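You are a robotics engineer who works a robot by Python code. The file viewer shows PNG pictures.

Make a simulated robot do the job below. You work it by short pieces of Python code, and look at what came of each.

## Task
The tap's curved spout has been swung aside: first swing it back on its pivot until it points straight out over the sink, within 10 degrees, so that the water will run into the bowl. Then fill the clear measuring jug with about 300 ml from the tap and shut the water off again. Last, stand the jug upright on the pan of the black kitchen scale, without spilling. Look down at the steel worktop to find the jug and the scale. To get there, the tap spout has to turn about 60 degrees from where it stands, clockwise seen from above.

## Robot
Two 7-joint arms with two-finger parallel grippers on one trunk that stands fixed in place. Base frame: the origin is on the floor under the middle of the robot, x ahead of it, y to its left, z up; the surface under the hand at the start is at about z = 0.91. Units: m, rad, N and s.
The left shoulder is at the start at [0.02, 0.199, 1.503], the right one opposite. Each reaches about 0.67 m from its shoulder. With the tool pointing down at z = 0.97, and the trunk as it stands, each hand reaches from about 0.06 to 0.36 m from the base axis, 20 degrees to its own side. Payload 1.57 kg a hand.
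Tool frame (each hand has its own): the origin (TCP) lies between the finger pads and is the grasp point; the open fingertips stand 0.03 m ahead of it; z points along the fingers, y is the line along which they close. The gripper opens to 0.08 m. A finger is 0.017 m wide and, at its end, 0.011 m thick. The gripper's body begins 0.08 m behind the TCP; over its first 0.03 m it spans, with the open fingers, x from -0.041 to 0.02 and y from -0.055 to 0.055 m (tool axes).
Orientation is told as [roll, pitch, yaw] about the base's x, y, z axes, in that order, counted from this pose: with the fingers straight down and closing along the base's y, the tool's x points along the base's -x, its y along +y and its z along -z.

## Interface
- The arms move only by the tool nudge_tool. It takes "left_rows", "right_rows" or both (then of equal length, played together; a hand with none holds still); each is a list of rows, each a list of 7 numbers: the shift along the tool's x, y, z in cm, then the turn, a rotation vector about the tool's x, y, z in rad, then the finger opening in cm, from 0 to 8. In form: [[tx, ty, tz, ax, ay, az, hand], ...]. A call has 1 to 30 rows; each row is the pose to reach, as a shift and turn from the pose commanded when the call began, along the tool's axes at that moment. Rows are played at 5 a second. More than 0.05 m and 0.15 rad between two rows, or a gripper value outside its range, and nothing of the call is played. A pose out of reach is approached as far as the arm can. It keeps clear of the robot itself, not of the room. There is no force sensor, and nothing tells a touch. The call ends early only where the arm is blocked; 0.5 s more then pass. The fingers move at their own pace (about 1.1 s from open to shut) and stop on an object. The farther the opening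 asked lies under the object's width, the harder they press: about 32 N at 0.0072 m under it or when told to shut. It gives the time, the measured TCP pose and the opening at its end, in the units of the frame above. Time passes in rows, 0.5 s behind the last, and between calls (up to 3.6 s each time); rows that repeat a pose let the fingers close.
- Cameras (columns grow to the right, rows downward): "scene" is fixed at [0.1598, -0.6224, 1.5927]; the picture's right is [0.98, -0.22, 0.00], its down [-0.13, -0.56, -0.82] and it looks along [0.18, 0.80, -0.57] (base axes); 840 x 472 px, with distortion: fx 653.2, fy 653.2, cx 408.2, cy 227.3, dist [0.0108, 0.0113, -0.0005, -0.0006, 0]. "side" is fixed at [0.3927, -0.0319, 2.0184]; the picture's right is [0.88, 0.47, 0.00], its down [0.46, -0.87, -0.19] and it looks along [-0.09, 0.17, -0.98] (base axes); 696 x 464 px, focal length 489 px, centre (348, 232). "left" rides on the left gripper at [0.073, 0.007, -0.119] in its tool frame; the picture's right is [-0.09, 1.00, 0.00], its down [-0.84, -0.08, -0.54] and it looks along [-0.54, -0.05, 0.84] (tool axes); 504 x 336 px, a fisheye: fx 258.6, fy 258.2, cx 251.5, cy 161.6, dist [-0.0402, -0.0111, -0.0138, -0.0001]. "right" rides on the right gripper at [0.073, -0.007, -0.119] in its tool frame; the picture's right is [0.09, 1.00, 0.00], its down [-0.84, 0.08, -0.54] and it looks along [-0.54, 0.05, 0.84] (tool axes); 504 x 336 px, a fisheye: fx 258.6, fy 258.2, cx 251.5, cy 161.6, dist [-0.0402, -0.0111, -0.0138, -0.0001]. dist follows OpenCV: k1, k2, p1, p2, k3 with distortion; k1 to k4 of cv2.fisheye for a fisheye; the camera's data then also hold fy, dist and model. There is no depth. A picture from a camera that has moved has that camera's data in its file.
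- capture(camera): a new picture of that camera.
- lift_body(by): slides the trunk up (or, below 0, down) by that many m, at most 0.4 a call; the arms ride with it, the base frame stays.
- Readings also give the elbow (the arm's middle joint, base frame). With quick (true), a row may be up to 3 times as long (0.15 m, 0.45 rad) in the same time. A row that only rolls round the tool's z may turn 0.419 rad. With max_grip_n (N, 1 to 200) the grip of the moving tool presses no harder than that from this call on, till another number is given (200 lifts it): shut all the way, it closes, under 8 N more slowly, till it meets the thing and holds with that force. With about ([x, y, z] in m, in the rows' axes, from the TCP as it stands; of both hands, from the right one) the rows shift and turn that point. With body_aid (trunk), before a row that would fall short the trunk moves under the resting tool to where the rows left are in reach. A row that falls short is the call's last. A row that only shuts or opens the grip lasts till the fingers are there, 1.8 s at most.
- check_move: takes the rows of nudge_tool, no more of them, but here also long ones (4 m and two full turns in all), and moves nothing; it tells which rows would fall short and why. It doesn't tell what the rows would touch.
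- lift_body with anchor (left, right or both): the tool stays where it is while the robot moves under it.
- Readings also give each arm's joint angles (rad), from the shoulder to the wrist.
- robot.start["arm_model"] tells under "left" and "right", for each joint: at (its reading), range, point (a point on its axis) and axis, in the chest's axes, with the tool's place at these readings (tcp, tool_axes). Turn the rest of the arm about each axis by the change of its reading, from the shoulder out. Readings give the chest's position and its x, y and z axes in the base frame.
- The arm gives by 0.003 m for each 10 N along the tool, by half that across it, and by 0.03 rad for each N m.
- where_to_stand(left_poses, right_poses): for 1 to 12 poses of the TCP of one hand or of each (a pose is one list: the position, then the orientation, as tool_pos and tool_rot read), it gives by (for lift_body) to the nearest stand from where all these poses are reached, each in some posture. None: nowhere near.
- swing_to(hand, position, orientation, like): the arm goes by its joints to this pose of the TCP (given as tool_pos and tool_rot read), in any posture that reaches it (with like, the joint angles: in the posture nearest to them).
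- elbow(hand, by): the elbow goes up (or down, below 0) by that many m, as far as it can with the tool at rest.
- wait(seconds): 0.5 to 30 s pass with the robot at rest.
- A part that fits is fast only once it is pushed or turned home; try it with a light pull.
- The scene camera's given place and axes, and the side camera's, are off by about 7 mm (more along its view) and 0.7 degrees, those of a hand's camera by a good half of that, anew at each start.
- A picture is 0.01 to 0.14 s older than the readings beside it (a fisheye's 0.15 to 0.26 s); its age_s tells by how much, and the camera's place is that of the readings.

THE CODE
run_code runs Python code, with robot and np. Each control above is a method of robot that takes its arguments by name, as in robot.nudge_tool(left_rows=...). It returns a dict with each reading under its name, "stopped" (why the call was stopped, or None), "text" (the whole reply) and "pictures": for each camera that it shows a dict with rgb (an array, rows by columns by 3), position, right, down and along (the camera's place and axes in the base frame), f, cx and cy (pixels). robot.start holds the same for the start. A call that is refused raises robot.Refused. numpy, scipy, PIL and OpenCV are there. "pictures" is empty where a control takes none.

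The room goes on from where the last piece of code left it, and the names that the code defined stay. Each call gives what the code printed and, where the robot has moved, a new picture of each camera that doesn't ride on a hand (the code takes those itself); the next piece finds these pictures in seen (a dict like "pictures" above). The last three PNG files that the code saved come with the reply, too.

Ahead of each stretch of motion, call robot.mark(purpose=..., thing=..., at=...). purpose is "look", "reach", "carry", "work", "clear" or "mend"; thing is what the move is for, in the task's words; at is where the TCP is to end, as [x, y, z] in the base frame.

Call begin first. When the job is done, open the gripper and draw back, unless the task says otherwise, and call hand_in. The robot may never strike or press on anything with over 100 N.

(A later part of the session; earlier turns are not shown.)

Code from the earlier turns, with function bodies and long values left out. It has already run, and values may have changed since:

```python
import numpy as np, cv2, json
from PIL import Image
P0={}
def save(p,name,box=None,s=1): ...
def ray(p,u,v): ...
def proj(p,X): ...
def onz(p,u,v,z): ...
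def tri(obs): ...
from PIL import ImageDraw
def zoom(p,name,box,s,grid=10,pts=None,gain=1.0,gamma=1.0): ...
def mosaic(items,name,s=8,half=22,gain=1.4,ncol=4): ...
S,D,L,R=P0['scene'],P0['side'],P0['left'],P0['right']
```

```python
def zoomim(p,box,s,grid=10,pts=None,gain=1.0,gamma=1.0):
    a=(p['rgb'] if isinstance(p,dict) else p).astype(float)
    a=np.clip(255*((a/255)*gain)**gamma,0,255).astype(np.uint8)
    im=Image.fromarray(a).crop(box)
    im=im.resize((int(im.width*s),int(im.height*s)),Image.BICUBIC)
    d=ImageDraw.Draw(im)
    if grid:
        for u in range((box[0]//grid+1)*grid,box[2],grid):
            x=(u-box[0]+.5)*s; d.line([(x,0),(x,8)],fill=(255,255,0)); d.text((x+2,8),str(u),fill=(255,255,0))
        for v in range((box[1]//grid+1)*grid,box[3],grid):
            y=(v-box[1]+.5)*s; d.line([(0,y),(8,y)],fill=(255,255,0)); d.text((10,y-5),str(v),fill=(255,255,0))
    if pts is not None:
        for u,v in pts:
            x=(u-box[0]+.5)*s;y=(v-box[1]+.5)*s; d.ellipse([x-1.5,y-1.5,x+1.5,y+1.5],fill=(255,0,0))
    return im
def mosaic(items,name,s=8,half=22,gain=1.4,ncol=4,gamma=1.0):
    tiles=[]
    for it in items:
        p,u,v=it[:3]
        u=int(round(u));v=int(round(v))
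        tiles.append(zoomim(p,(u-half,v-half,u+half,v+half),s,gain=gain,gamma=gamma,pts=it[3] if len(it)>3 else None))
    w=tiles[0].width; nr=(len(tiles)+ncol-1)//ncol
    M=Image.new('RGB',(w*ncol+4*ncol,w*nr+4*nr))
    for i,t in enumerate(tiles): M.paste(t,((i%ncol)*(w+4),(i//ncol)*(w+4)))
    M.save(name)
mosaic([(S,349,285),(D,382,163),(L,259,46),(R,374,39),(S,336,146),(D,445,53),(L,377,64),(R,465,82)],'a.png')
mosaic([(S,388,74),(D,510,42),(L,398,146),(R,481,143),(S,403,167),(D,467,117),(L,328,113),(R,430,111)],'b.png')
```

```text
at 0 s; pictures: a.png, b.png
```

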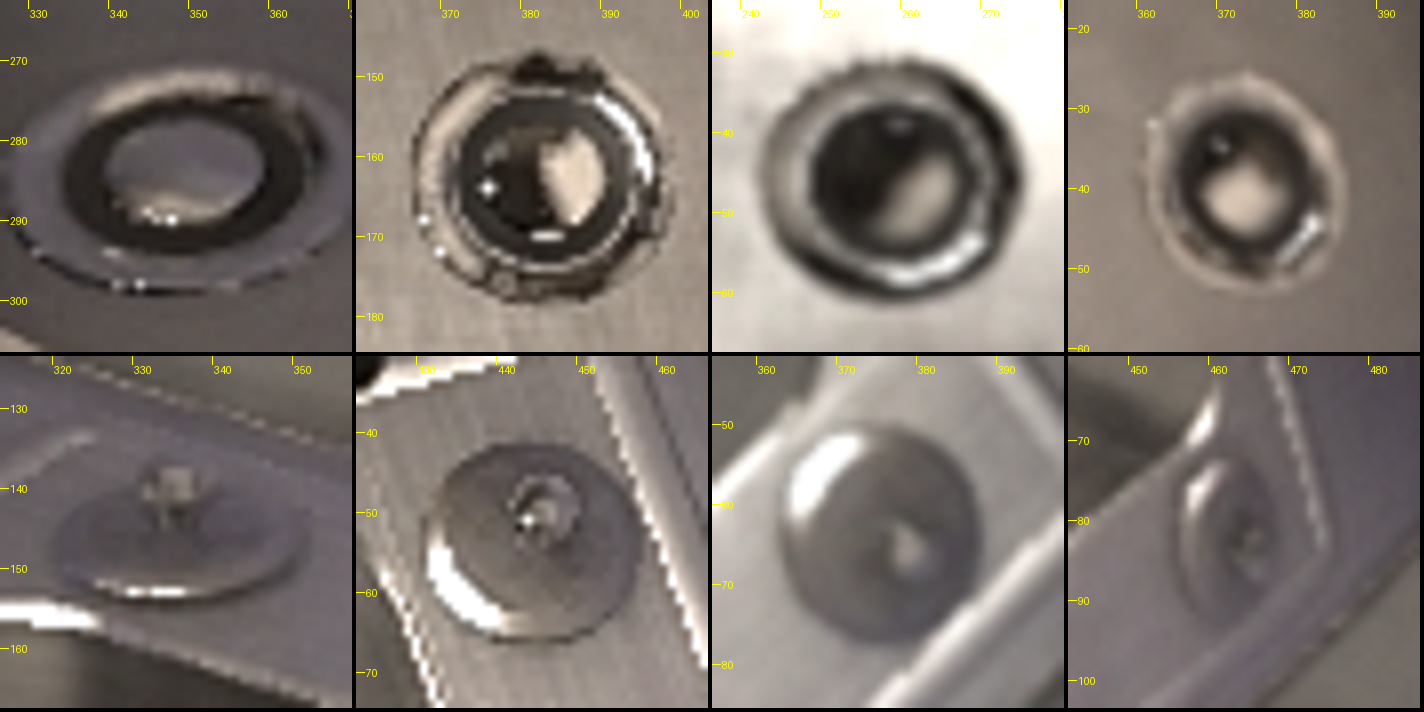

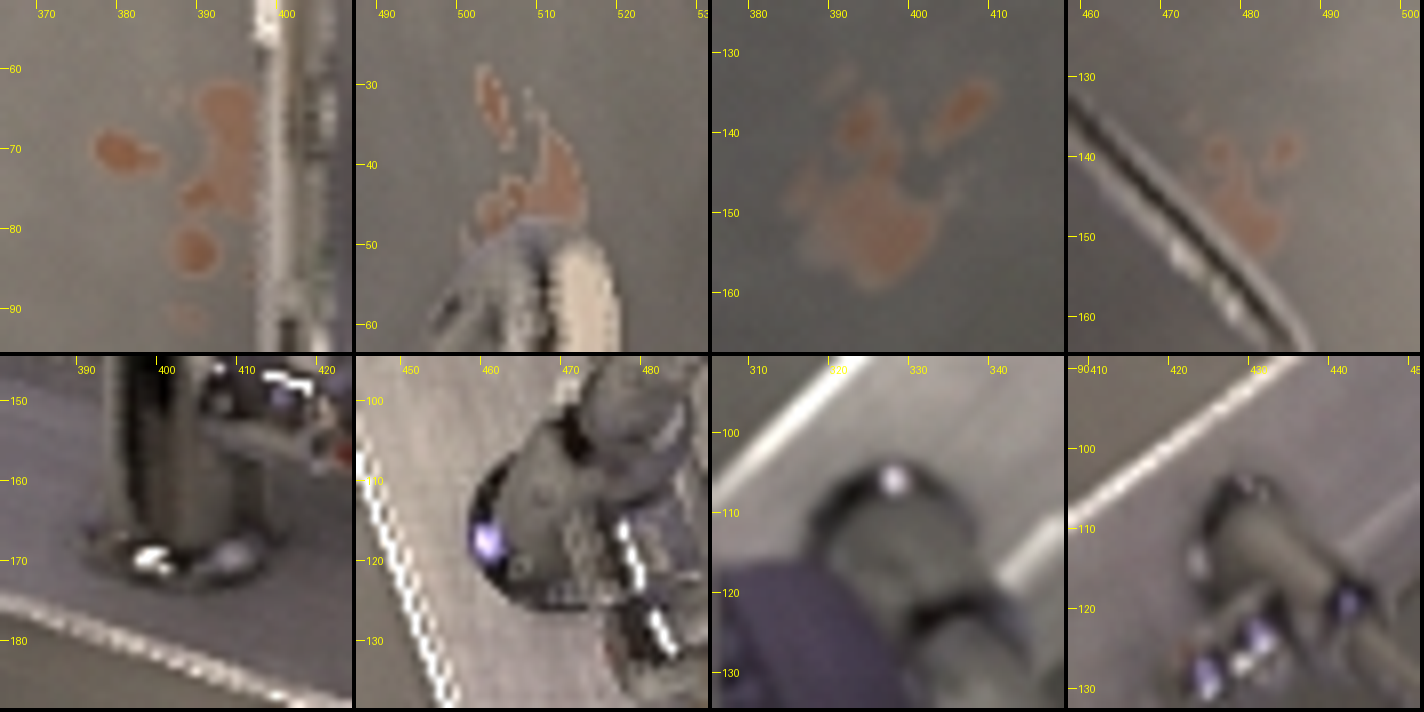

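```python
from scipy.spatial.transform import Rotation as Rot
from scipy.optimize import least_squares
OB={
'drain':{'scene':(349.4,284.9),'side':(382.6,162.9),'left':(259.2,46.0),'right':(373.7,39.5)},
'plug':{'scene':(335.2,139.5),'side':(446,49.8),'left':(379,66),'right':(465.5,83)},
'stain':{'scene':(380,70.4),'side':(504.2,32.3),'left':(407.5,136.8),'right':(485.7,139.2)},
'stain2':{'scene':(389.9,82.9),'left':(393.7,139.5),'right':(477.3,139.7)},
'logo':{'scene':(619.6,346.2),'side':(428.1,375.8),'left':(120,191.4),'right':(209.6,149.2)},
'T':{'scene':(621.6,452.8),'side':(357.9,426.2),'left':(71.5,171.7),'right':(144.8,114.5)},
'd1':{'scene':(556.5,416.8),'side':(351.2,384.7),'right':(170.6,94.3)},
'd2':{'scene':(603.8,438.6),'side':(359.7,413.4),'left':(76,169),'right':(154.1,111.3)},
'd3':{'scene':(597.1,453.3),'side':(348.4,416.8),'left':(69.7,164.6),'right':(147.1,104.5)},
'd4':{'side':(340.1,387.8),'right':(163.3,87.0)},
'sponge':{'scene':(555,228),'side':(493.7,268),'left':(208.2,196.2)},
'tapbase':{'scene':(402.7,167.8),'side':(469.3,116),'left':(328,113.5),'right':(430.3,111.5)},
}
for k,o in OB.items():
    print(k,tri([(P0[c],*uv) for c,uv in o.items()]))
rt=np.array(robot.start['right_tool_pos']); lt=np.array(robot.start['left_tool_pos'])
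for s in(-1,1):
    print(proj(S,[rt+[dx,s*dy,-0.03] for dx in(-.0085,.0085) for dy in(.04,.051)]))
print(proj(D,[lt+[dx,-dy,-0.03] for dx in(-.0085,.0085) for dy in(.04,.051)]))
pts=proj(S,[rt+[dx,s*dy,-0.03] for s in(-1,1) for dx in(-.0085,.0085) for dy in(.04,.051)])
pts2=proj(D,[lt+[dx,s*dy,-0.03] for s in(-1,1) for dx in(-.0085,.0085) for dy in(.04,.051)])
pts3=proj(S,[lt+[dx,s*dy,-0.03] for s in(-1,1) for dx in(-.0085,.0085) for dy in(.04,.051)])
pr=proj(R,[rt+[dx,s*dy,-0.03] for s in(-1,1) for dx in(-.0085,.0085) for dy in(.04,.051)])
pl=proj(L,[lt+[dx,s*dy,-0.03] for s in(-1,1) for dx in(-.0085,.0085) for dy in(.04,.051)])
mosaic([(S,445,68,pts),(D,390,65,pts2),(S,330,30,pts3),(R,180,125,pr),(R,325,135,pr),(L,180,135,pl),(L,315,125,pl)],'a.png',half=30,s=6)
```

```text
drain (array([0.27333056, 0.39321668, 0.74302971]), [0.0065, 0.0066, 0.0064, 0.0037])
plug (array([0.29314037, 0.65274495, 0.93603383]), [0.0073, 0.0083, 0.0095, 0.0016])
stain (array([0.39668862, 0.65455774, 1.08342804]), [0.0079, 0.0064, 0.0071, 0.0036])
stain2 (array([0.40931253, 0.62617345, 1.06775559]), [0.0069, 0.0021, 0.0059])
logo (array([ 0.59457413, -0.04695632,  0.92965758]), [0.0023, 0.0039, 0.0024, 0.0036])
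T (array([ 0.5100635 , -0.20844749,  0.93186831]), [0.0029, 0.0051, 0.0015, 0.0029])
d1 (array([ 0.45900907, -0.14030575,  0.92701375]), [0.0019, 0.0044, 0.003])
d2 (array([ 0.50174301, -0.18384794,  0.92958796]), [0.0026, 0.0047, 0.0011, 0.003])
d3 (array([ 0.48373849, -0.20136452,  0.93085452]), [0.0031, 0.0051, 0.0019, 0.0032])
d4 (array([ 0.43680079, -0.15137645,  0.95131848]), [0.0005, 0.0005])
sponge (array([0.61503269, 0.22619743, 0.94172479]), [0.0024, 0.0053, 0.0039])
tapbase (array([0.41629368, 0.53685749, 0.918152  ]), [0.0082, 0.0056, 0.0069, 0.0061])
[[445.91129966  80.53328088]
 [448.79501507  84.65234713]
 [461.71466013  79.11034827]
 [464.79181853  83.19161165]]
[[426.99355437  53.50424909]
 [424.64411624  50.14655145]
 [441.51975039  52.31751524]
 [439.01071112  48.98771942]]
[[376.68949864  80.37898462]
 [373.50531901  86.04947447]
 [386.2358584   85.0168786 ]
 [383.06824691  90.70950672]]
at 0 s; pictures: a.png
```

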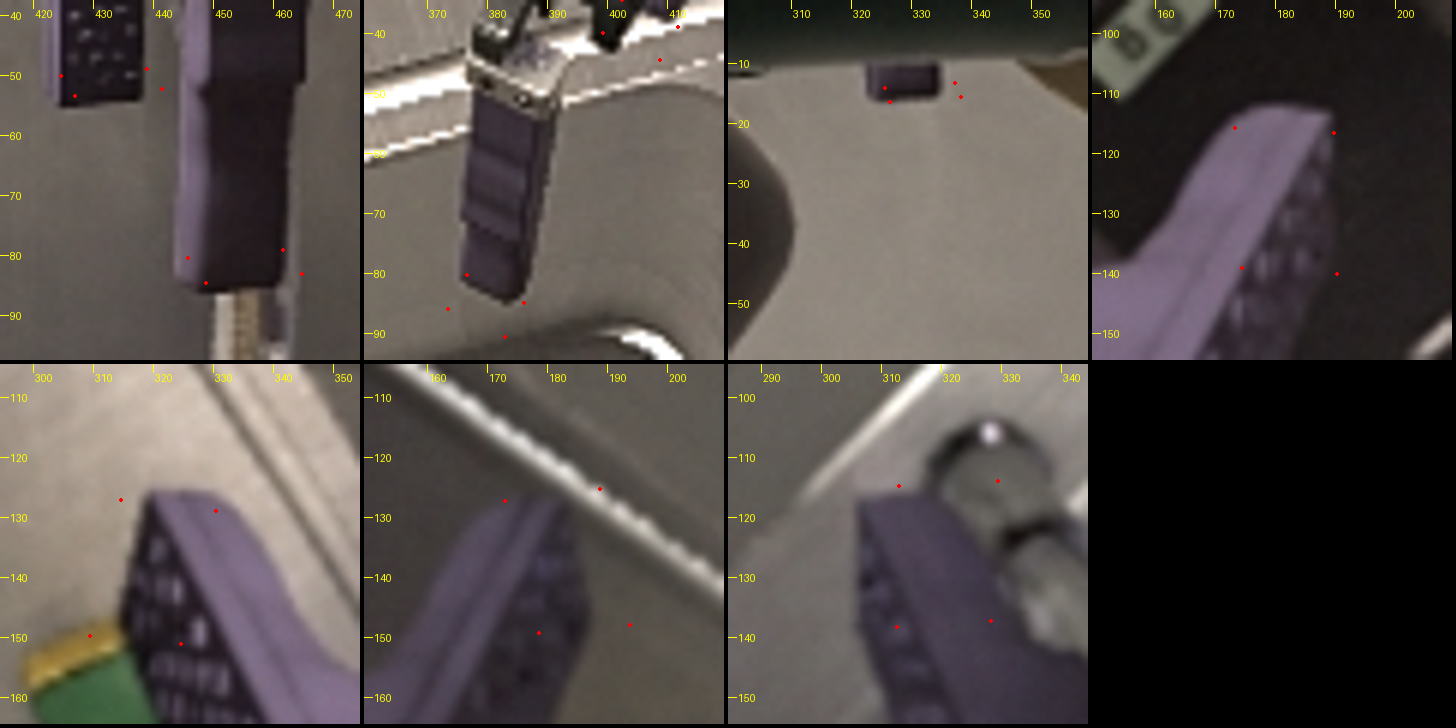

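```python
def toolR(rpy): return Rot.from_euler('xyz',rpy).as_matrix()@np.diag([-1.,1,-1])
def rpyof(Rm): return Rot.from_matrix(Rm@np.diag([-1.,1,-1])).as_euler('xyz')
def corr(p,x):
    q=dict(p); B=np.stack([p['right'],p['down'],p['along']],1).astype(float)
    U,_,Vt=np.linalg.svd(B); B=U@Vt
    q['position']=np.array(p['position'])+B@x[:3]
    B2=B@Rot.from_rotvec(x[3:]).as_matrix()
    q['right'],q['down'],q['along']=B2.T
    return q
cams=['scene','side','left','right']
KN=[('right',rt+[-.0085,-.04,-.03],(189.5,113),1.5),('right',rt+[-.0085,.04,-.03],(319.5,125.5),1.5),
('right',rt+[.0085,-.04,-.03],(189,136),2.5),('right',rt+[.0085,.04,-.03],(314,148),2.5),
('left',lt+[-.0085,-.04,-.03],(182.5,126),1.5),('left',lt+[-.0085,.04,-.03],(306,116.5),1.5),
('left',lt+[.0085,-.04,-.03],(187,148),2.5),('left',lt+[.0085,.04,-.03],(305.5,138.5),2.5),
('scene',rt+[0,.04,-.03],(431.3,54.7),1.),('scene',rt+[0,-.048,-.03],(453.7,85.5),1.5),('scene',lt+[0,-.048,-.03],(329.2,16),1.),
('side',lt+[0,-.047,-.03],(379.7,83.8),1.5)]
names=list(OB)
X0=np.array([tri([(P0[c],*uv) for c,uv in OB[k].items()])[0] for k in names])
def res(z):
    C={c:corr(P0[c],z[6*i:6*i+6]) for i,c in enumerate(cams)}
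    X=z[24:].reshape(-1,3); r=[]
    for i,c in enumerate(cams):
        k=1 if i<2 else .55
        r+=list(z[6*i:6*i+3]/(k*np.array([.004,.004,.007])))+list(z[6*i+3:6*i+6]/(k*.008))
    for j,k in enumerate(names):
        for c,uv in OB[k].items(): r+=list((proj(C[c],X[j])[0]-uv)/.5)
    for c,Xk,uv,sg in KN: r+=list((proj(C[c],Xk)[0]-uv)/sg)
    return np.array(r)
sol=least_squares(res,np.r_[np.zeros(24),X0.ravel()],x_scale=.01)
CX={c:sol.x[6*i:6*i+6] for i,c in enumerate(cams)}
np.set_printoptions(precision=4,suppress=True,linewidth=160)
print(CX,sol.cost); 
for k,X in zip(names,sol.x[24:].reshape(-1,3)): print(k,X)
print(np.round(sol.fun[24:],1))
S,D,L,R=[corr(P0[c],CX[c]) for c in cams]
```

```text
{'scene': array([-0.0032, -0.002 ,  0.001 , -0.    ,  0.0085,  0.002 ]), 'side': array([-0.0001, -0.0011,  0.0004, -0.008 ,  0.0014, -0.0066]), 'left': array([ 0.0037, -0.0002, -0.0042, -0.0017,  0.0043, -0.0039]), 'right': array([-0.0012,  0.0013,  0.006 ,  0.0035,  0.0003, -0.002 ])} 22.624011862993957
drain [0.2766 0.3931 0.7395]
plug [0.2961 0.654  0.9329]
stain [0.3997 0.6577 1.0795]
stain2 [0.4166 0.6401 1.0579]
logo [ 0.6002 -0.0476  0.927 ]
T [ 0.5154 -0.2097  0.9298]
d1 [ 0.463  -0.142   0.9278]
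d2 [ 0.5063 -0.185   0.9275]
d3 [ 0.4884 -0.2026  0.9282]
d4 [ 0.4448 -0.1588  0.9291]
sponge [0.6219 0.2276 0.9386]
tapbase [0.4205 0.5395 0.9118]
[ 0.3  0.1  0.9 -0.  -0.5 -0.5  0.4 -0.7 -0.1  0.3 -0.6  0.9  0.4 -1.2  0.8  2.2  0.3  0.1  0.2 -0.3 -0.4  0.1  0.6 -0.6  0.2 -0.1  0.1  0.2  0.1 -0.5 -0.4
  0.3  0.1  0.1 -0.3  0.7  0.3  0.3 -0.6  0.2  0.2  0.5 -0.   0.5  0.2  0.4 -0.3  0.1  0.1  0.  -0.1  0.4  0.5 -0.2 -0.1 -0.2 -0.5 -0.7  0.3 -0.2  0.5 -0.3
 -0.1  0.1  0.4 -0.6 -0.2 -0.7 -0.   0.   0.   0.   0.2  0.4 -0.9 -0.4  0.5  1.2  0.  -0.8  0.1 -0.4  0.4  0.3 -2.  -1.1  0.   0.4 -0.5 -0.3  0.4  0.9 -0.3
  0.2  1.   0.  -0.5 -0.3  0.8  0.  -0.2  0.2 -0.  -0.3 -0.2 -0.7 -0.9  0.5  0.1 -0.6]
at 0 s; pictures: none, as the robot has not moved
```

```python
print('outlet',tri([(S,455.7,113),(D,477.5,162.5),(L,251,194),(R,411.5,159)]))
print('lever tip',tri([(S,432.3,106),(R,442,152)]))
print('lever hub',tri([(S,427.5,153.5),(R,425.5,129.5),(D,483,131)]))
print('body top',tri([(S,403.3,136),(R,442,121),(D,479,104),(L,337,128)]))
print('reddot',tri([(S,423.6,156.7),(R,422,125),(D,476,131)]))
zs=.912
def U(u,v,box,s): return box[0]+u/s-.5, box[1]+v/s-.5
for nm,uv in dict(BL=(640,75),BR=(848,622),FL=(62,232)).items(): print(nm,onz(D,*U(*uv,(240,0),3),zs))
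for nm,uv in dict(FL=(301,485),FR=(762,697),BR=(1044,384),BL=(652,264)).items(): print('sc',nm,onz(S,*U(*uv,(0,0),2),zs))
print('front edge side',onz(D,287.5,321,.91),onz(D,321.7,449,.91),onz(D,219,67,.91))
print('front edge scene',onz(S,0,217,.91),onz(S,385,414,.91),onz(S,496,471,.91))
print('back edge scene',onz(S,360,136,.91),onz(S,500,177.5,.91),onz(S,730,245,.91))
print('jug base',tri([(S,444,389),(D,323,319.5),(R,214,42.5),(L,94,109)]))
print('handle bottom',tri([(S,471.5,328),(D,364,301),(L,115,130)]))
print('handle top',tri([(S,473,276),(D,363,301.5),(L,98,154),(R,242,85.5)]))
print('spout',tri([(S,423,345),(L,43.5,122),(R,172,26)]))
for nm,uv in dict(a=(330,368),b=(422,336),c=(447,410),d=(352,441)).items(): print('scale',onz(D,*uv,.928))
```

```text
outlet (array([0.4714, 0.3541, 1.1151]), [0.0006, 0.0017, 0.0009, 0.0019])
lever tip (array([0.466 , 0.483 , 1.0712]), [0.0007, 0.0007])
lever hub (array([0.4613, 0.4966, 0.9636]), [0.001, 0.0033, 0.0024])
body top (array([0.4228, 0.5392, 0.9825]), [0.0022, 0.004, 0.0028, 0.0012])
reddot (array([0.4501, 0.4859, 0.9619]), [0.0009, 0.002, 0.0022])
BL [0.279  0.7387 0.912 ]
BR [0.6262 0.3947 0.912 ]
FL [-0.0734  0.3883  0.912 ]
sc FL [-0.0692  0.3826  0.912 ]
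sc FR [0.2738 0.0399 0.912 ]
sc BR [0.6276 0.3941 0.912 ]
sc BL [0.2846 0.7391 0.912 ]
front edge side [ 0.2745 -0.0907  0.91  ] [ 0.4708 -0.2896  0.91  ] [-0.1763  0.3636  0.91  ]
front edge scene [-0.3432  0.5283  0.91  ] [ 0.2569 -0.0749  0.91  ] [ 0.3686 -0.1868  0.91  ]
back edge scene [0.3584 0.7034 0.91  ] [0.6059 0.4578 0.91  ] [0.9201 0.1479 0.91  ]
jug base (array([ 0.3431, -0.0493,  0.9046]), [0.0015, 0.0014, 0.0012, 0.0019])
handle bottom (array([0.4023, 0.0252, 0.9374]), [0.002, 0.0027, 0.0036])
handle top (array([0.4027, 0.0218, 1.0364]), [0.0032, 0.002, 0.0057, 0.0018])
spout (array([ 0.2982, -0.1028,  1.0532]), [0.0003, 0.0004, 0.0003])
scale [ 0.4062 -0.1332  0.928 ]
scale [0.5507 0.0211 0.928 ]
scale [ 0.6666 -0.0913  0.928 ]
scale [ 0.518  -0.2415  0.928 ]
at 0 s; pictures: none, as the robot has not moved
```

```python
zoom(S,'a.png',(0,0,380,190),4,grid=20,gain=2.2,gamma=.8)
zoom(D,'b.png',(0,0,400,464),2.5,grid=20,gain=1.2)
```

```text
at 0 s; pictures: a.png, b.png
```

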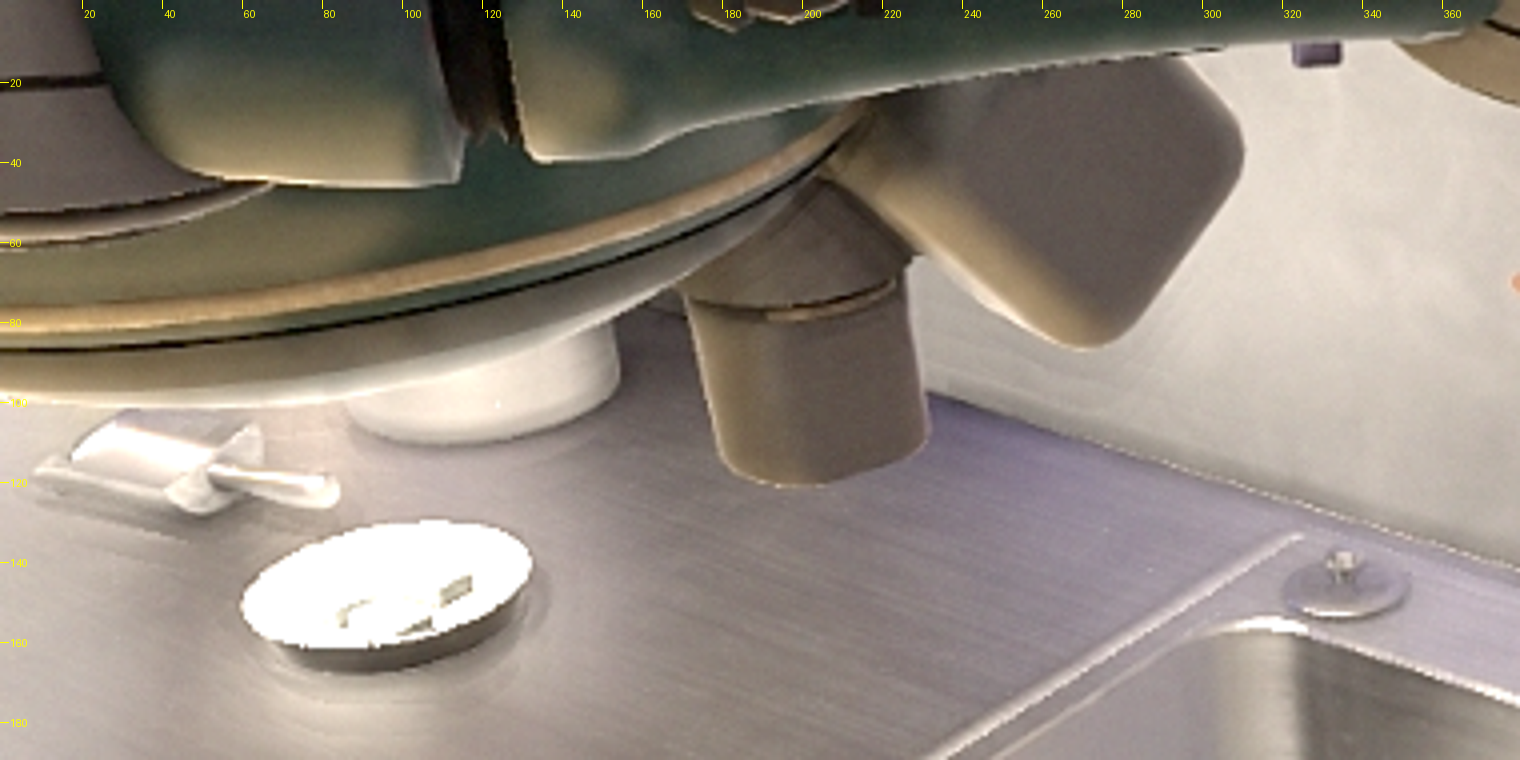

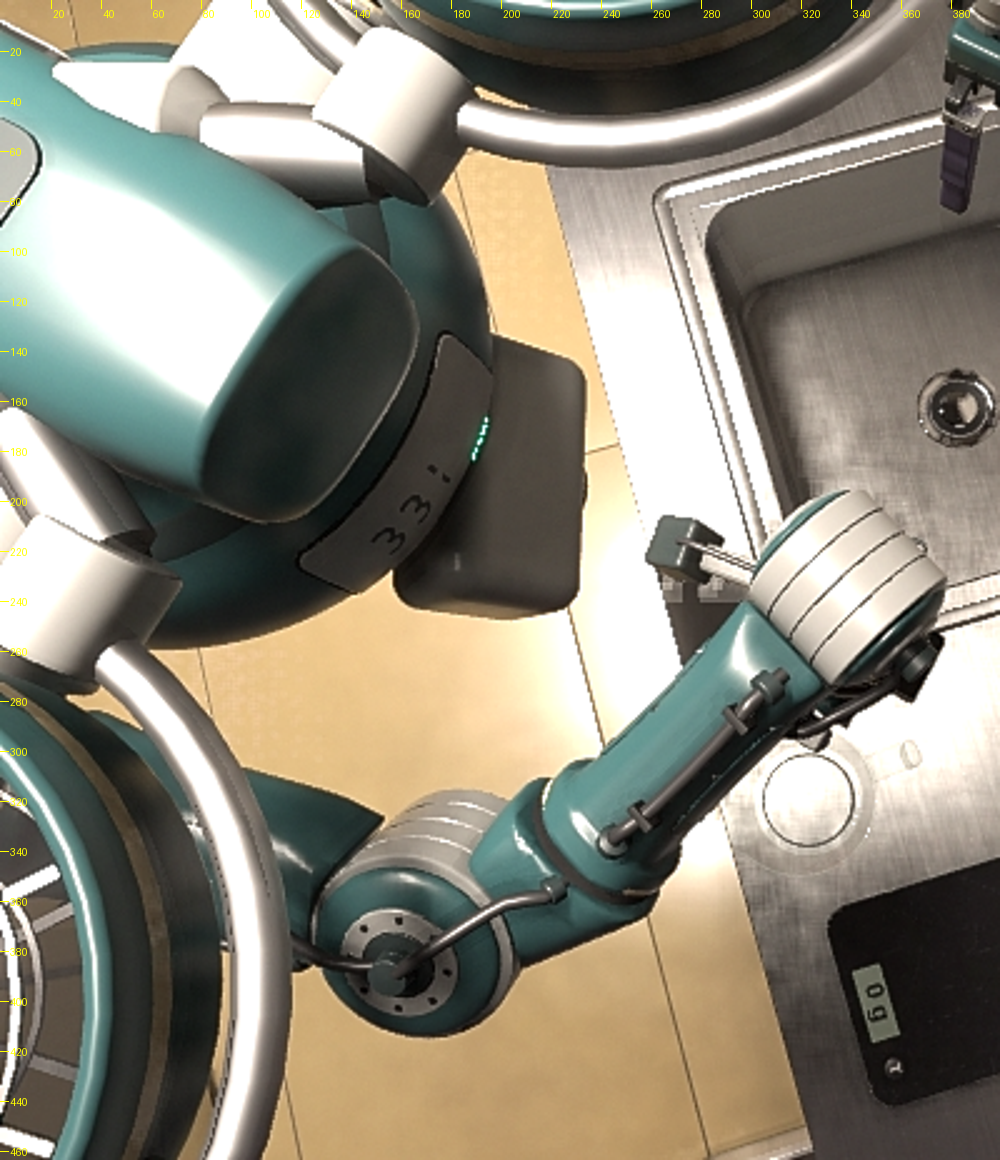

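```python
print('box',tri([(S,310,38),(D,230,145)]),tri([(S,272,86),(D,228,238)]))
for y in(-.1,0,.1,.2):
    o,d=ray(S,200,121); print(o+d*(y-o[1])/d[1], end=' '); o,d=ray(S,20,101); print(o+d*(y-o[1])/d[1])
print(onz(S,204,108,.91))
eu=np.array([1,-1,0])/2**.5; ew=np.array([1,1,0])/2**.5; ez=np.array([0,0,1.])
def uw(X): X=np.array(X); return np.array([X@eu,X@ew,X[2]])
def W(u,w,z): return u*eu+w*ew+z*ez
# spout centreline fit
def spoutpts(px,py,ang,Rr,zc,zo,n=200):
    d=np.array([np.cos(ang),np.sin(ang),0]); p=np.array([px,py,0])
    a=[p+ez*z for z in np.linspace(.98,zc,n)]
    b=[p+d*Rr*(1-np.cos(t))+ez*(zc+Rr*np.sin(t)) for t in np.linspace(0,np.pi,2*n)]
    c=[p+2*Rr*d+ez*z for z in np.linspace(zc,zo,n)]
    return np.array(a+b+c)
cl={'S':[(403.6,50),(403.4,90),(403.4,125),(456.6,90),(455.7,108),(441,26.5)],
'D':[(484,94),(494,76),(504,58),(513,65),(511,85),(506,107),(498,129),(489,148),(479,161)],
'R':[(450,130),(465,144),(479,158),(489,174),(488,188),(478,196),(462,197.5),(447,192.5),(433,184),(421,172),(413,162)],
'L':[(251,200),(251,215),(256,232),(352,152),(366,175)]}
CC=dict(S=S,D=D,R=R,L=L)
def rs(x):
    P=spoutpts(*x,1.10); r=[]
    for c,l in cl.items():
        q=proj(CC[c],P)
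        for uv in l:
            i=np.argmin(np.linalg.norm(q-uv,axis=1)); i=min(max(i,1),len(q)-2); t=q[i+1]-q[i-1]; t/=np.linalg.norm(t)+1e-9
            e=np.array(uv)-q[i]; r.append(e[0]*t[1]-e[1]*t[0])
    return np.array(r)
so=least_squares(rs,[.421,.5395,np.radians(-74.7),.096,1.2],x_scale=.01,diff_step=1e-4); print(so.x,np.degrees(so.x[2]),np.round(so.fun,1))
SP=so.x
for nm,uv in dict(left=(345,59+2),back=(451,125),right=(410,230),front=(295,150)).items(): print(nm,uw(onz(D,*uv,.912)))
for uv in [(340,66),(400,50),(300,80),(283,105),(300,165),(440,105),(465,170),(430,222),(390,231)]: print(uv,uw(onz(D,*uv,.912)))
for uv in [(300,119),(380,92),(420,120),(445,190),(420,220)]: print('floor',uv,uw(onz(D,*uv,.738)))
```

```text
box (array([0.1774, 0.0939, 1.3699]), [0.0414, 0.0414]) (array([ 0.1771, -0.0055,  1.3361]), [0.0112, 0.0112])
[ 0.1034 -0.1     1.354 ] [-0.0232 -0.1     1.3838]
[0.093  0.     1.3078] [-0.0578  0.      1.3434]
[0.0827 0.1    1.2617] [-0.0925  0.1     1.3031]
[0.0724 0.2    1.2156] [-0.1272  0.2     1.2627]
[0.0117 0.9345 0.91  ]
[ 0.4229  0.5382 -1.3094  0.0957  1.1621] -75.0230811095296 [ 0.3  0.5  0.5 -1.2 -1.2 -2.2 -0.3  0.3  1.2  0.1  0.7  1.   0.2 -0.4 -0.9 -0.8 -1.1 -0.9 -0.7 -0.5 -0.3  1.   0.9  0.9  0.9  0.8 -0.5 -0.4  1.1  0.2  0.4]
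left [-0.3073  0.4332  0.912 ]
back [-0.0746  0.6288  0.912 ]
right [0.1408 0.4551 0.912 ]
front [-0.1214  0.2536  0.912 ]
(340, 66) [-0.2981  0.4176  0.912 ]
(400, 50) [-0.2967  0.5718  0.912 ]
(300, 80) [-0.2905  0.3135  0.912 ]
(283, 105) [-0.2396  0.2566  0.912 ]
(300, 165) [-0.0823  0.2549  0.912 ]
(440, 105) [-0.1307  0.62    0.912 ]
(465, 170) [0.0413 0.6239 0.912 ]
(430, 222) [0.1362 0.5052 0.912 ]
(390, 231) [0.1298 0.4103 0.912 ]
floor (300, 119) [-0.2707  0.291   0.738 ]
floor (380, 92) [-0.2838  0.5282  0.738 ]
floor (420, 120) [-0.1721  0.6097  0.738 ]
floor (445, 190) [0.0384 0.6114 0.738 ]
floor (420, 220) [0.0977 0.5206 0.738 ]
at 0 s; pictures: none, as the robot has not moved
```

```python
AM=robot.start['arm_model']
def fk(hand,q,chest):
    m=AM[hand]; T=np.eye(4); pts=[]
    for i in range(7):
        p=np.array(m['point'][i]); a=np.array(m['axis'][i]); a/=np.linalg.norm(a)
        pts.append(T[:3,:3]@p+T[:3,3])
        Rm=Rot.from_rotvec(a*(q[i]-m['at'][i])).as_matrix()
        A=np.eye(4); A[:3,:3]=Rm; A[:3,3]=p-Rm@p; T=T@A
    tcp=T[:3,:3]@np.array(m['tcp'])+T[:3,3]
    Rt=T[:3,:3]@np.array(m['tool_axes']).T
    return tcp+chest,Rt,np.array(pts)+chest
def ik(hand,pos,Rm,chest,q0,wq=.002):
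    rg=np.array(AM[hand]['range']); lo,hi=rg[:,0]+.04,rg[:,1]-.04
    q0=np.clip(q0,lo+1e-3,hi-1e-3)
    def f(q):
        p,Rt,_=fk(hand,q,chest)
        return np.r_[p-pos,.2*Rot.from_matrix(Rm.T@Rt).as_rotvec(),wq*(q-q0)]
    s=least_squares(f,q0,bounds=(lo,hi),max_nfev=60)
    return s.x,np.linalg.norm(s.fun[:3]),np.linalg.norm(s.fun[3:6])/.2
def TR(bear,tilt,roll=0):
    # fingers lean by tilt (deg) from straight down toward bearing; camera on the rear/under side
    return Rot.from_euler('z',bear,degrees=True).as_matrix()@Rot.from_euler('y',-tilt,degrees=True).as_matrix()@np.diag([-1.,1,-1])@Rot.from_euler('z',roll,degrees=True).as_matrix()
def dirv(a): return np.array([np.cos(np.radians(a)),np.sin(np.radians(a)),0])
qL=np.array(robot.start['left_joint angles'])
PAN=np.array([.54,-.103,0]); OUT=np.array([.2875,.403,0])
rng=np.random.default_rng(0)
def best(hand,pos,Rm,chest,n=5,q0=qL):
    rg=np.array(AM[hand]['range']); out=[]
    for i in range(n):
        q,e,a=ik(hand,pos,Rm,chest,q0 if i==0 else rng.uniform(rg[:,0],rg[:,1])*.6+.4*q0)
        out.append((e+.2*a,q))
        if out[-1][0]<.001: break
    return min(out,key=lambda t:t[0])
for cz in (1.35,1.30,1.25):
    ch=np.array([0,0,cz]); print('chest',cz)
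    for tilt in(15,20,25,30,35):
        for h in(140,150):
            e,q=best('left',PAN+.094*dirv(h)+ez*1.025,TR(h-180,tilt),ch,n=2)
            print('  scale',tilt,h,round(e,4),np.round(q,2))
    e,q=best('left',np.array([.402,.023,.995]),TR(-129,0),ch); print('  pick',round(e,4),np.round(q,2))
```

```text
chest 1.35
  scale 15 140 0.0094 [ 1.29 -0.34 -1.71  0.24  1.58 -1.02 -0.11]
  scale 15 150 0.0069 [ 1.21 -0.36 -1.26  0.32  1.01 -1.11  0.17]
  scale 20 140 0.0005 [ 1.09 -0.22 -0.97  0.56  0.75 -1.15 -0.04]
  scale 20 150 0.0004 [ 1.06 -0.25 -1.01  0.63  0.65 -1.19  0.25]
  scale 25 140 0.0002 [ 0.99 -0.11 -0.97  0.81  0.7  -1.14  0.05]
  scale 25 150 0.0002 [ 0.97 -0.15 -1.01  0.87  0.58 -1.18  0.33]
  scale 30 140 0.0001 [ 0.91 -0.04 -0.96  0.98  0.65 -1.1   0.09]
  scale 30 150 0.0001 [ 0.89 -0.09 -1.01  1.02  0.49 -1.15  0.39]
  scale 35 140 0.0001 [ 0.84  0.02 -0.95  1.09  0.6  -1.03  0.11]
  scale 35 150 0.0001 [ 0.82 -0.04 -1.    1.14  0.41 -1.1   0.42]
  pick 0.0003 [ 1.05 -0.06 -1.17  0.79  0.91 -1.48 -1.48]
chest 1.3
  scale 15 140 0.0009 [ 1.26 -0.3  -0.94  0.43  0.81 -1.31 -0.07]
  scale 15 150 0.0006 [ 1.23 -0.32 -0.97  0.52  0.75 -1.34  0.2 ]
  scale 20 140 0.0003 [ 1.14 -0.15 -0.96  0.78  0.78 -1.33  0.05]
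  scale 20 150 0.0002 [ 1.12 -0.19 -0.99  0.83  0.69 -1.36  0.32]
  scale 25 140 0.0002 [ 1.06 -0.06 -0.96  0.98  0.73 -1.3   0.12]
  scale 25 150 0.0001 [ 1.04 -0.11 -1.    1.02  0.62 -1.34  0.38]
  scale 30 140 0.0001 [ 0.99  0.   -0.95  1.13  0.69 -1.25  0.15]
  scale 30 150 0.0001 [ 0.97 -0.05 -1.    1.17  0.55 -1.31  0.43]
  scale 35 140 0.0001 [ 0.92  0.05 -0.93  1.24  0.64 -1.19  0.18]
  scale 35 150 0.0001 [ 0.9  -0.01 -0.99  1.28  0.47 -1.26  0.46]
  pick 0.0002 [ 1.12  0.   -1.15  0.98  0.97 -1.63 -1.4 ]
chest 1.25
  scale 15 140 0.0005 [ 1.33 -0.25 -0.93  0.58  0.85 -1.46 -0.  ]
  scale 15 150 0.0004 [ 1.31 -0.28 -0.95  0.64  0.8  -1.49  0.25]
  scale 20 140 0.0002 [ 1.23 -0.13 -0.94  0.87  0.83 -1.46  0.1 ]
  scale 20 150 0.0002 [ 1.22 -0.17 -0.97  0.91  0.75 -1.49  0.35]
  scale 25 140 0.0001 [ 1.15 -0.05 -0.94  1.06  0.79 -1.43  0.16]
  scale 25 150 0.0001 [ 1.14 -0.1  -0.97  1.1   0.69 -1.47  0.41]
  scale 30 140 0.0001 [ 1.08  0.01 -0.93  1.2   0.75 -1.39  0.2 ]
  scale 30 150 0.0001 [ 1.07 -0.04 -0.97  1.24  0.62 -1.44  0.46]
  scale 35 140 0.0001 [ 1.01  0.07 -0.91  1.32  0.7  -1.33  0.22]
  scale 35 150 0.0001 [ 1.01  0.   -0.97  1.36  0.55 -1.4   0.49]
  pick 0.0002 [ 1.21  0.03 -1.11  1.07  1.03 -1.76 -1.35]
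at 0 s; pictures: none, as the robot has not moved
```

```python
ch=np.array([0,0,1.30]); PIV=np.array([.422,.5388,0]); RS=.1915
def show(nm,pos,Rm,hand='left',q0=None):
    q0=qL if q0 is None else q0
    e,q=best(hand,pos,Rm,ch,n=3,q0=q0); p,Rt,pts=fk(hand,q,ch)
    print(nm,round(e,4),np.round(q,2),'elbow uw',np.round(uw(pts[3]),3),'wrist uw',np.round(uw(pts[5]),3)); return q
q=show('spout0',PIV+RS*dirv(-75)+ez*1.145,TR(55,60))
q=show('spout1',PIV+RS*dirv(-135)+ez*1.145,TR(-5,60),q0=q)
q=show('pick',np.array([.402,.023,.995]),TR(-129,0),q0=q)
for h in (150,185,200):
    q=show('over %d'%h,OUT+.094*dirv(h)+ez*1.02,TR(h-180,0),q0=q)
    q=show('sink %d'%h,OUT+.094*dirv(h)+ez*.826,TR(h-180,0),q0=q)
    q=show('sink tilt %d'%h,OUT+.094*dirv(h)+ez*.826,TR(h-180,20),q0=q)
for b in(45,60,75,90):
  for t in(50,70,90):
    q2=show('lever %d %d'%(b,t),W(-.014,.672,1.05),TR(b,t),q0=q)
qR=np.array(robot.start['right_joint angles'])
show('park',np.array([.17,-.38,1.05]),TR(-40,0),'right',qR)
pl=[list(np.r_[p,rpyof(Rm)]) for p,Rm in [(PIV+RS*dirv(-75)+ez*1.145,TR(55,60)),(PIV+RS*dirv(-135)+ez*1.145,TR(-5,60)),(np.array([.402,.023,.995]),TR(-129,0)),(OUT+.094*dirv(185)+ez*.826,TR(5,0)),(OUT+.094*dirv(185)+ez*.826,TR(5,20)),(W(-.014,.672,1.05),TR(65,70)),(PAN+.094*dirv(145)+ez*1.02,TR(-35,20))]]
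print(robot.where_to_stand(left_poses=pl)['text'])
```

```text
spout0 0.0001 [ 0.91  0.64 -0.8   1.65 -0.04 -1.82  1.33] elbow uw [-0.096  0.367  1.191] wrist uw [0.115 0.405 1.25 ]
spout1 0.0001 [ 1.04  2.22 -1.57  2.27  0.08  0.02  1.44] elbow uw [-0.348  0.226  1.362] wrist uw [-0.222  0.371  1.25 ]
pick 0.0002 [ 1.68 -0.1  -2.34  0.98 -0.97  1.02  1.75] elbow uw [0.071 0.293 1.307] wrist uw [0.268 0.301 1.205]
over 150 0.0001 [ 1.67  1.79 -1.93  1.84 -1.67  1.32  2.68] elbow uw [-0.315  0.304  1.288] wrist uw [-0.172  0.464  1.23 ]
sink 150 0.0001 [ 0.9   1.22 -2.    1.2  -1.35  0.51  2.53] elbow uw [-0.225  0.361  1.226] wrist uw [-0.172  0.464  1.036]
sink tilt 150 0.0002 [ 0.24  1.29 -1.31  1.12 -0.54  0.39  1.54] elbow uw [-0.264  0.332  1.213] wrist uw [-0.242  0.445  1.023]
over 185 0.0002 [-0.6   2.53 -0.64  2.12 -0.22  0.2   2.59] elbow uw [-0.147  0.348  1.442] wrist uw [-0.142  0.416  1.23 ]
sink 185 0.0001 [ 0.4  -0.14  1.34  1.5  -0.43 -1.47 -1.19] elbow uw [-0.05   0.219  1.081] wrist uw [-0.142  0.416  1.036]
sink tilt 185 0.0 [ 0.29 -0.21  1.5   1.65  0.04 -1.4  -1.42] elbow uw [-0.058  0.187  1.071] wrist uw [-0.188  0.361  1.023]
over 200 0.0001 [ 0.9  -0.26  1.31  2.19 -1.04 -1.97 -1.38] elbow uw [0.034 0.262 1.157] wrist uw [-0.121  0.403  1.23 ]
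sink 200 0.0 [ 0.64 -0.25  1.62  1.57 -0.64 -1.34 -1.11] elbow uw [-0.003  0.229  1.108] wrist uw [-0.121  0.403  1.036]
sink tilt 200 0.0001 [ 0.57 -0.36  1.8   1.77 -0.14 -1.25 -1.43] elbow uw [0.002 0.197 1.101] wrist uw [-0.152  0.338  1.023]
lever 45 50 0.0001 [ 1.24 -0.19  1.58  1.36 -0.76 -0.67 -0.68] elbow uw [0.048 0.301 1.222] wrist uw [-0.014  0.511  1.185]
lever 45 70 0.0001 [ 1.04 -0.29  1.57  1.42  0.1  -0.41 -1.3 ] elbow uw [0.048 0.269 1.181] wrist uw [-0.014  0.475  1.122]
lever 45 90 0.0002 [ 1.15 -0.15  2.08  1.18  1.15 -0.78 -2.65] elbow uw [0.034 0.297 1.191] wrist uw [-0.014  0.462  1.05 ]
lever 60 50 0.0003 [ 1.08 -0.18  1.24  1.2  -1.16 -0.73  0.17] elbow uw [0.038 0.295 1.193] wrist uw [0.027 0.516 1.185]
lever 60 70 0.0006 [ 0.82 -0.24  1.09  1.23 -1.39 -0.39  0.62] elbow uw [0.026 0.261 1.147] wrist uw [0.037 0.481 1.122]
lever 60 90 0.0002 [ 0.78 -0.18  1.21  0.93 -0.02  0.44 -0.76] elbow uw [0.01  0.266 1.136] wrist uw [0.04  0.469 1.05 ]
lever 75 50 0.0004 [ 1.01 -0.01  0.86  0.87 -1.33 -1.    0.86] elbow uw [0.011 0.317 1.188] wrist uw [0.066 0.532 1.185]
lever 75 70 0.0005 [ 0.8   0.02  0.53  0.82 -1.5  -0.95  1.33] elbow uw [-0.008  0.3    1.15 ] wrist uw [0.084 0.501 1.122]
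lever 75 90 0.0086 [ 0.88  0.16  0.18  0.25 -1.82 -1.11  2.05] elbow uw [-0.017  0.326  1.171] wrist uw [0.086 0.485 1.055]
lever 90 50 0.0138 [ 1.22  0.19  0.72  0.24 -1.48 -1.17  1.45] elbow uw [-0.013  0.358  1.24 ] wrist uw [0.091 0.547 1.187]
lever 90 70 0.0249 [ 1.09  0.13  0.63  0.24 -1.79 -1.17  1.74] elbow uw [-0.004  0.341  1.211] wrist uw [0.109 0.515 1.13 ]
lever 90 90 0.0527 [ 0.95  0.19 -0.27  0.23 -1.25 -1.31  1.96] elbow uw [-0.008  0.328  1.183] wrist uw [0.103 0.489 1.076]
park 0.0001 [ 1.35  1.94 -1.6   2.29  1.47 -1.34  1.06] elbow uw [ 0.277 -0.333  1.313] wrist uw [ 0.389 -0.149  1.26 ]
by: None
at 0 s; pictures: scene, side
```

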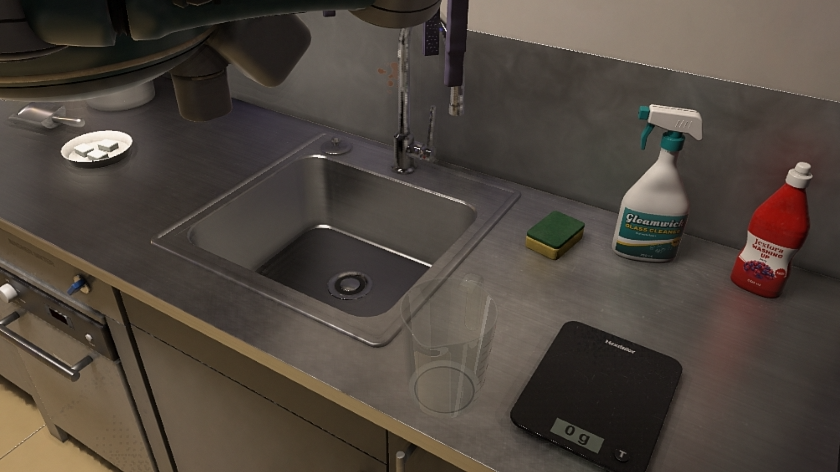

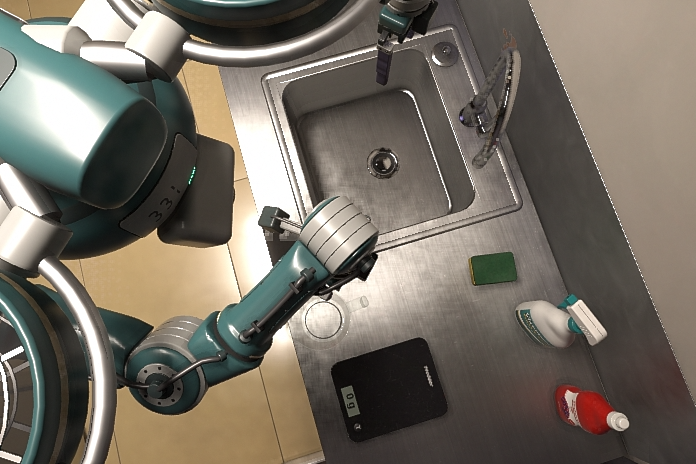

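```python
def P6(p,Rm): return [float(x) for x in np.r_[p,rpyof(Rm)]]
nm=['spout0','spout1','pick','sink','sinktilt','lever','scale']
for n,p in zip(nm,pl):
    print(n,robot.where_to_stand(left_poses=[[float(x) for x in p]])['text'].replace('\n',' | '))
for t in(20,25,30,35):
  for off in(0,.015):
    print('scale',t,off,robot.where_to_stand(left_poses=[P6(PAN+(.094+off)*dirv(145)+ez*1.02,TR(-35,t))])['text'].replace('\n',' | '))
for b,t in((55,55),(55,70),(65,55)):
    print('lever',b,t,robot.where_to_stand(left_poses=[P6(W(-.014,.672,1.05),TR(b,t))])['text'].replace('\n',' | '))
```

```text
spout0 by: -0.2
spout1 by: 0.0
pick by: None
sink by: -0.2
sinktilt by: -0.2
lever by: -0.4
scale by: None
scale 20 0 by: None
scale 20 0.015 by: None
scale 25 0 by: None
scale 25 0.015 by: None
scale 30 0 by: None
scale 30 0.015 by: -0.1
scale 35 0 by: None
scale 35 0.015 by: -0.1
lever 55 55 by: -0.3
lever 55 70 by: -0.3
lever 65 55 by: -0.3
at 0 s; pictures: scene, side
```

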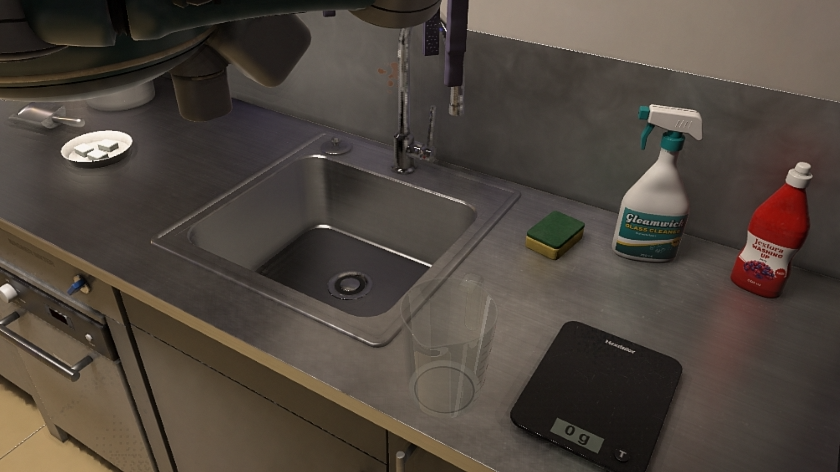

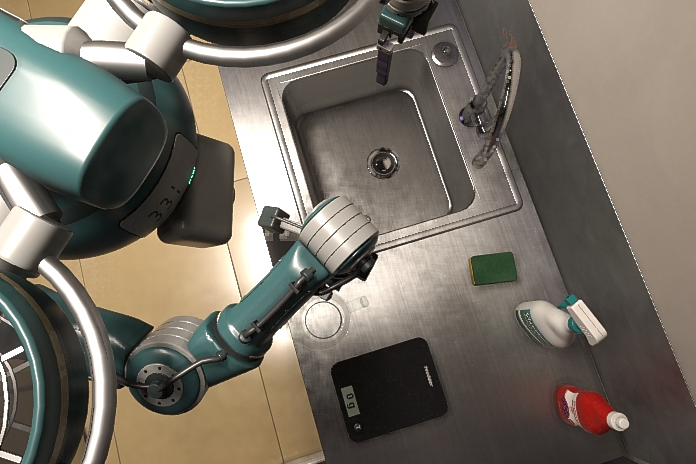

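```python
def mir(p,b,t): 
    p=np.array(p)*[1,-1,1]; return P6(p,TR(-b,t))
def wtsM(p,b,t): return robot.where_to_stand(right_poses=[mir(p,b,t)])['text'].replace('\n',' | ')
print('pick',wtsM([.402,.023,.995],-129,0),'| flipped',wtsM([.402,.023,.995],51,0), '| lifted',wtsM([.402,.023,1.03],-129,0))
for t in(15,20,25,30,35):
  print('scale',t,[wtsM(PAN+(.094+off)*dirv(145)+ez*1.02,-35,t) for off in(0,.015)])
```

```text
pick by: -0.3 | flipped by: -0.3 | lifted by: -0.2
scale 15 ['by: None', 'by: -0.3']
scale 20 ['by: -0.3', 'by: -0.3']
scale 25 ['by: -0.3', 'by: -0.3']
scale 30 ['by: -0.3', 'by: -0.3']
scale 35 ['by: -0.3', 'by: -0.3']
at 0 s; pictures: scene, side
```

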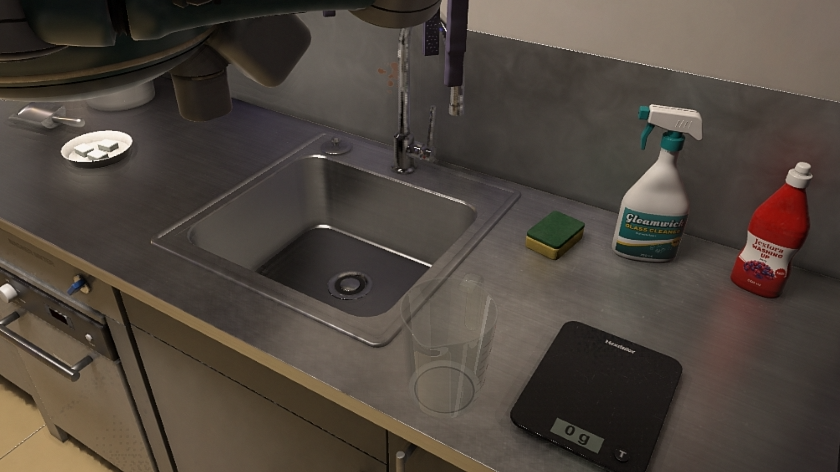

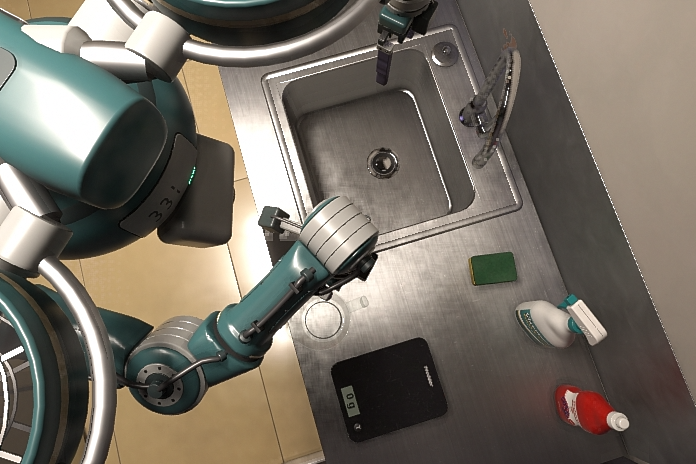

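```python
def cap(c):
    r=robot.capture(camera=c); p=corr(r['pictures'][c],CX[c]); p['t']=r.get('time_s'); p['raw']=r['pictures'][c]; return p
def brief(r):
    print('t',r['time_s'],'stopped',r['stopped'],'chest',r.get('chest position'))
    for h in('left','right'):
        print(h,r[h+'_tool_pos'],r[h+'_tool_rot'],r[h+'_width'],r[h+'_joint angles'],r[h+'_elbow'])
robot.mark(purpose='reach',thing='tap spout',at=[0.262,0.368,1.112])
r=robot.lift_body(by=-0.22); brief(r); last=r
L1=cap('left');R1=cap('right')
save(L1,'l.png',s=2); save(R1,'r.png',s=2)
```

```text
t 3.5 stopped None chest [0.0003, -0.0006, 1.2841]
left [0.2626, 0.3684, 1.1121] [-0.001, 0.0, 0.002] 0.0799 [0.424, 1.403, -0.145, 1.972, 1.538, -1.89, 0.445] [0.0648, 0.435, 1.2553]
right [0.3472, 0.0327, 1.138] [0.0, 0.0, 0.0] 0.0799 [1.47, -0.087, -1.127, 1.229, 1.307, -1.957, 1.239] [0.2537, -0.1567, 1.2699]
at 4 s; pictures: scene, side, l.png, r.png
```

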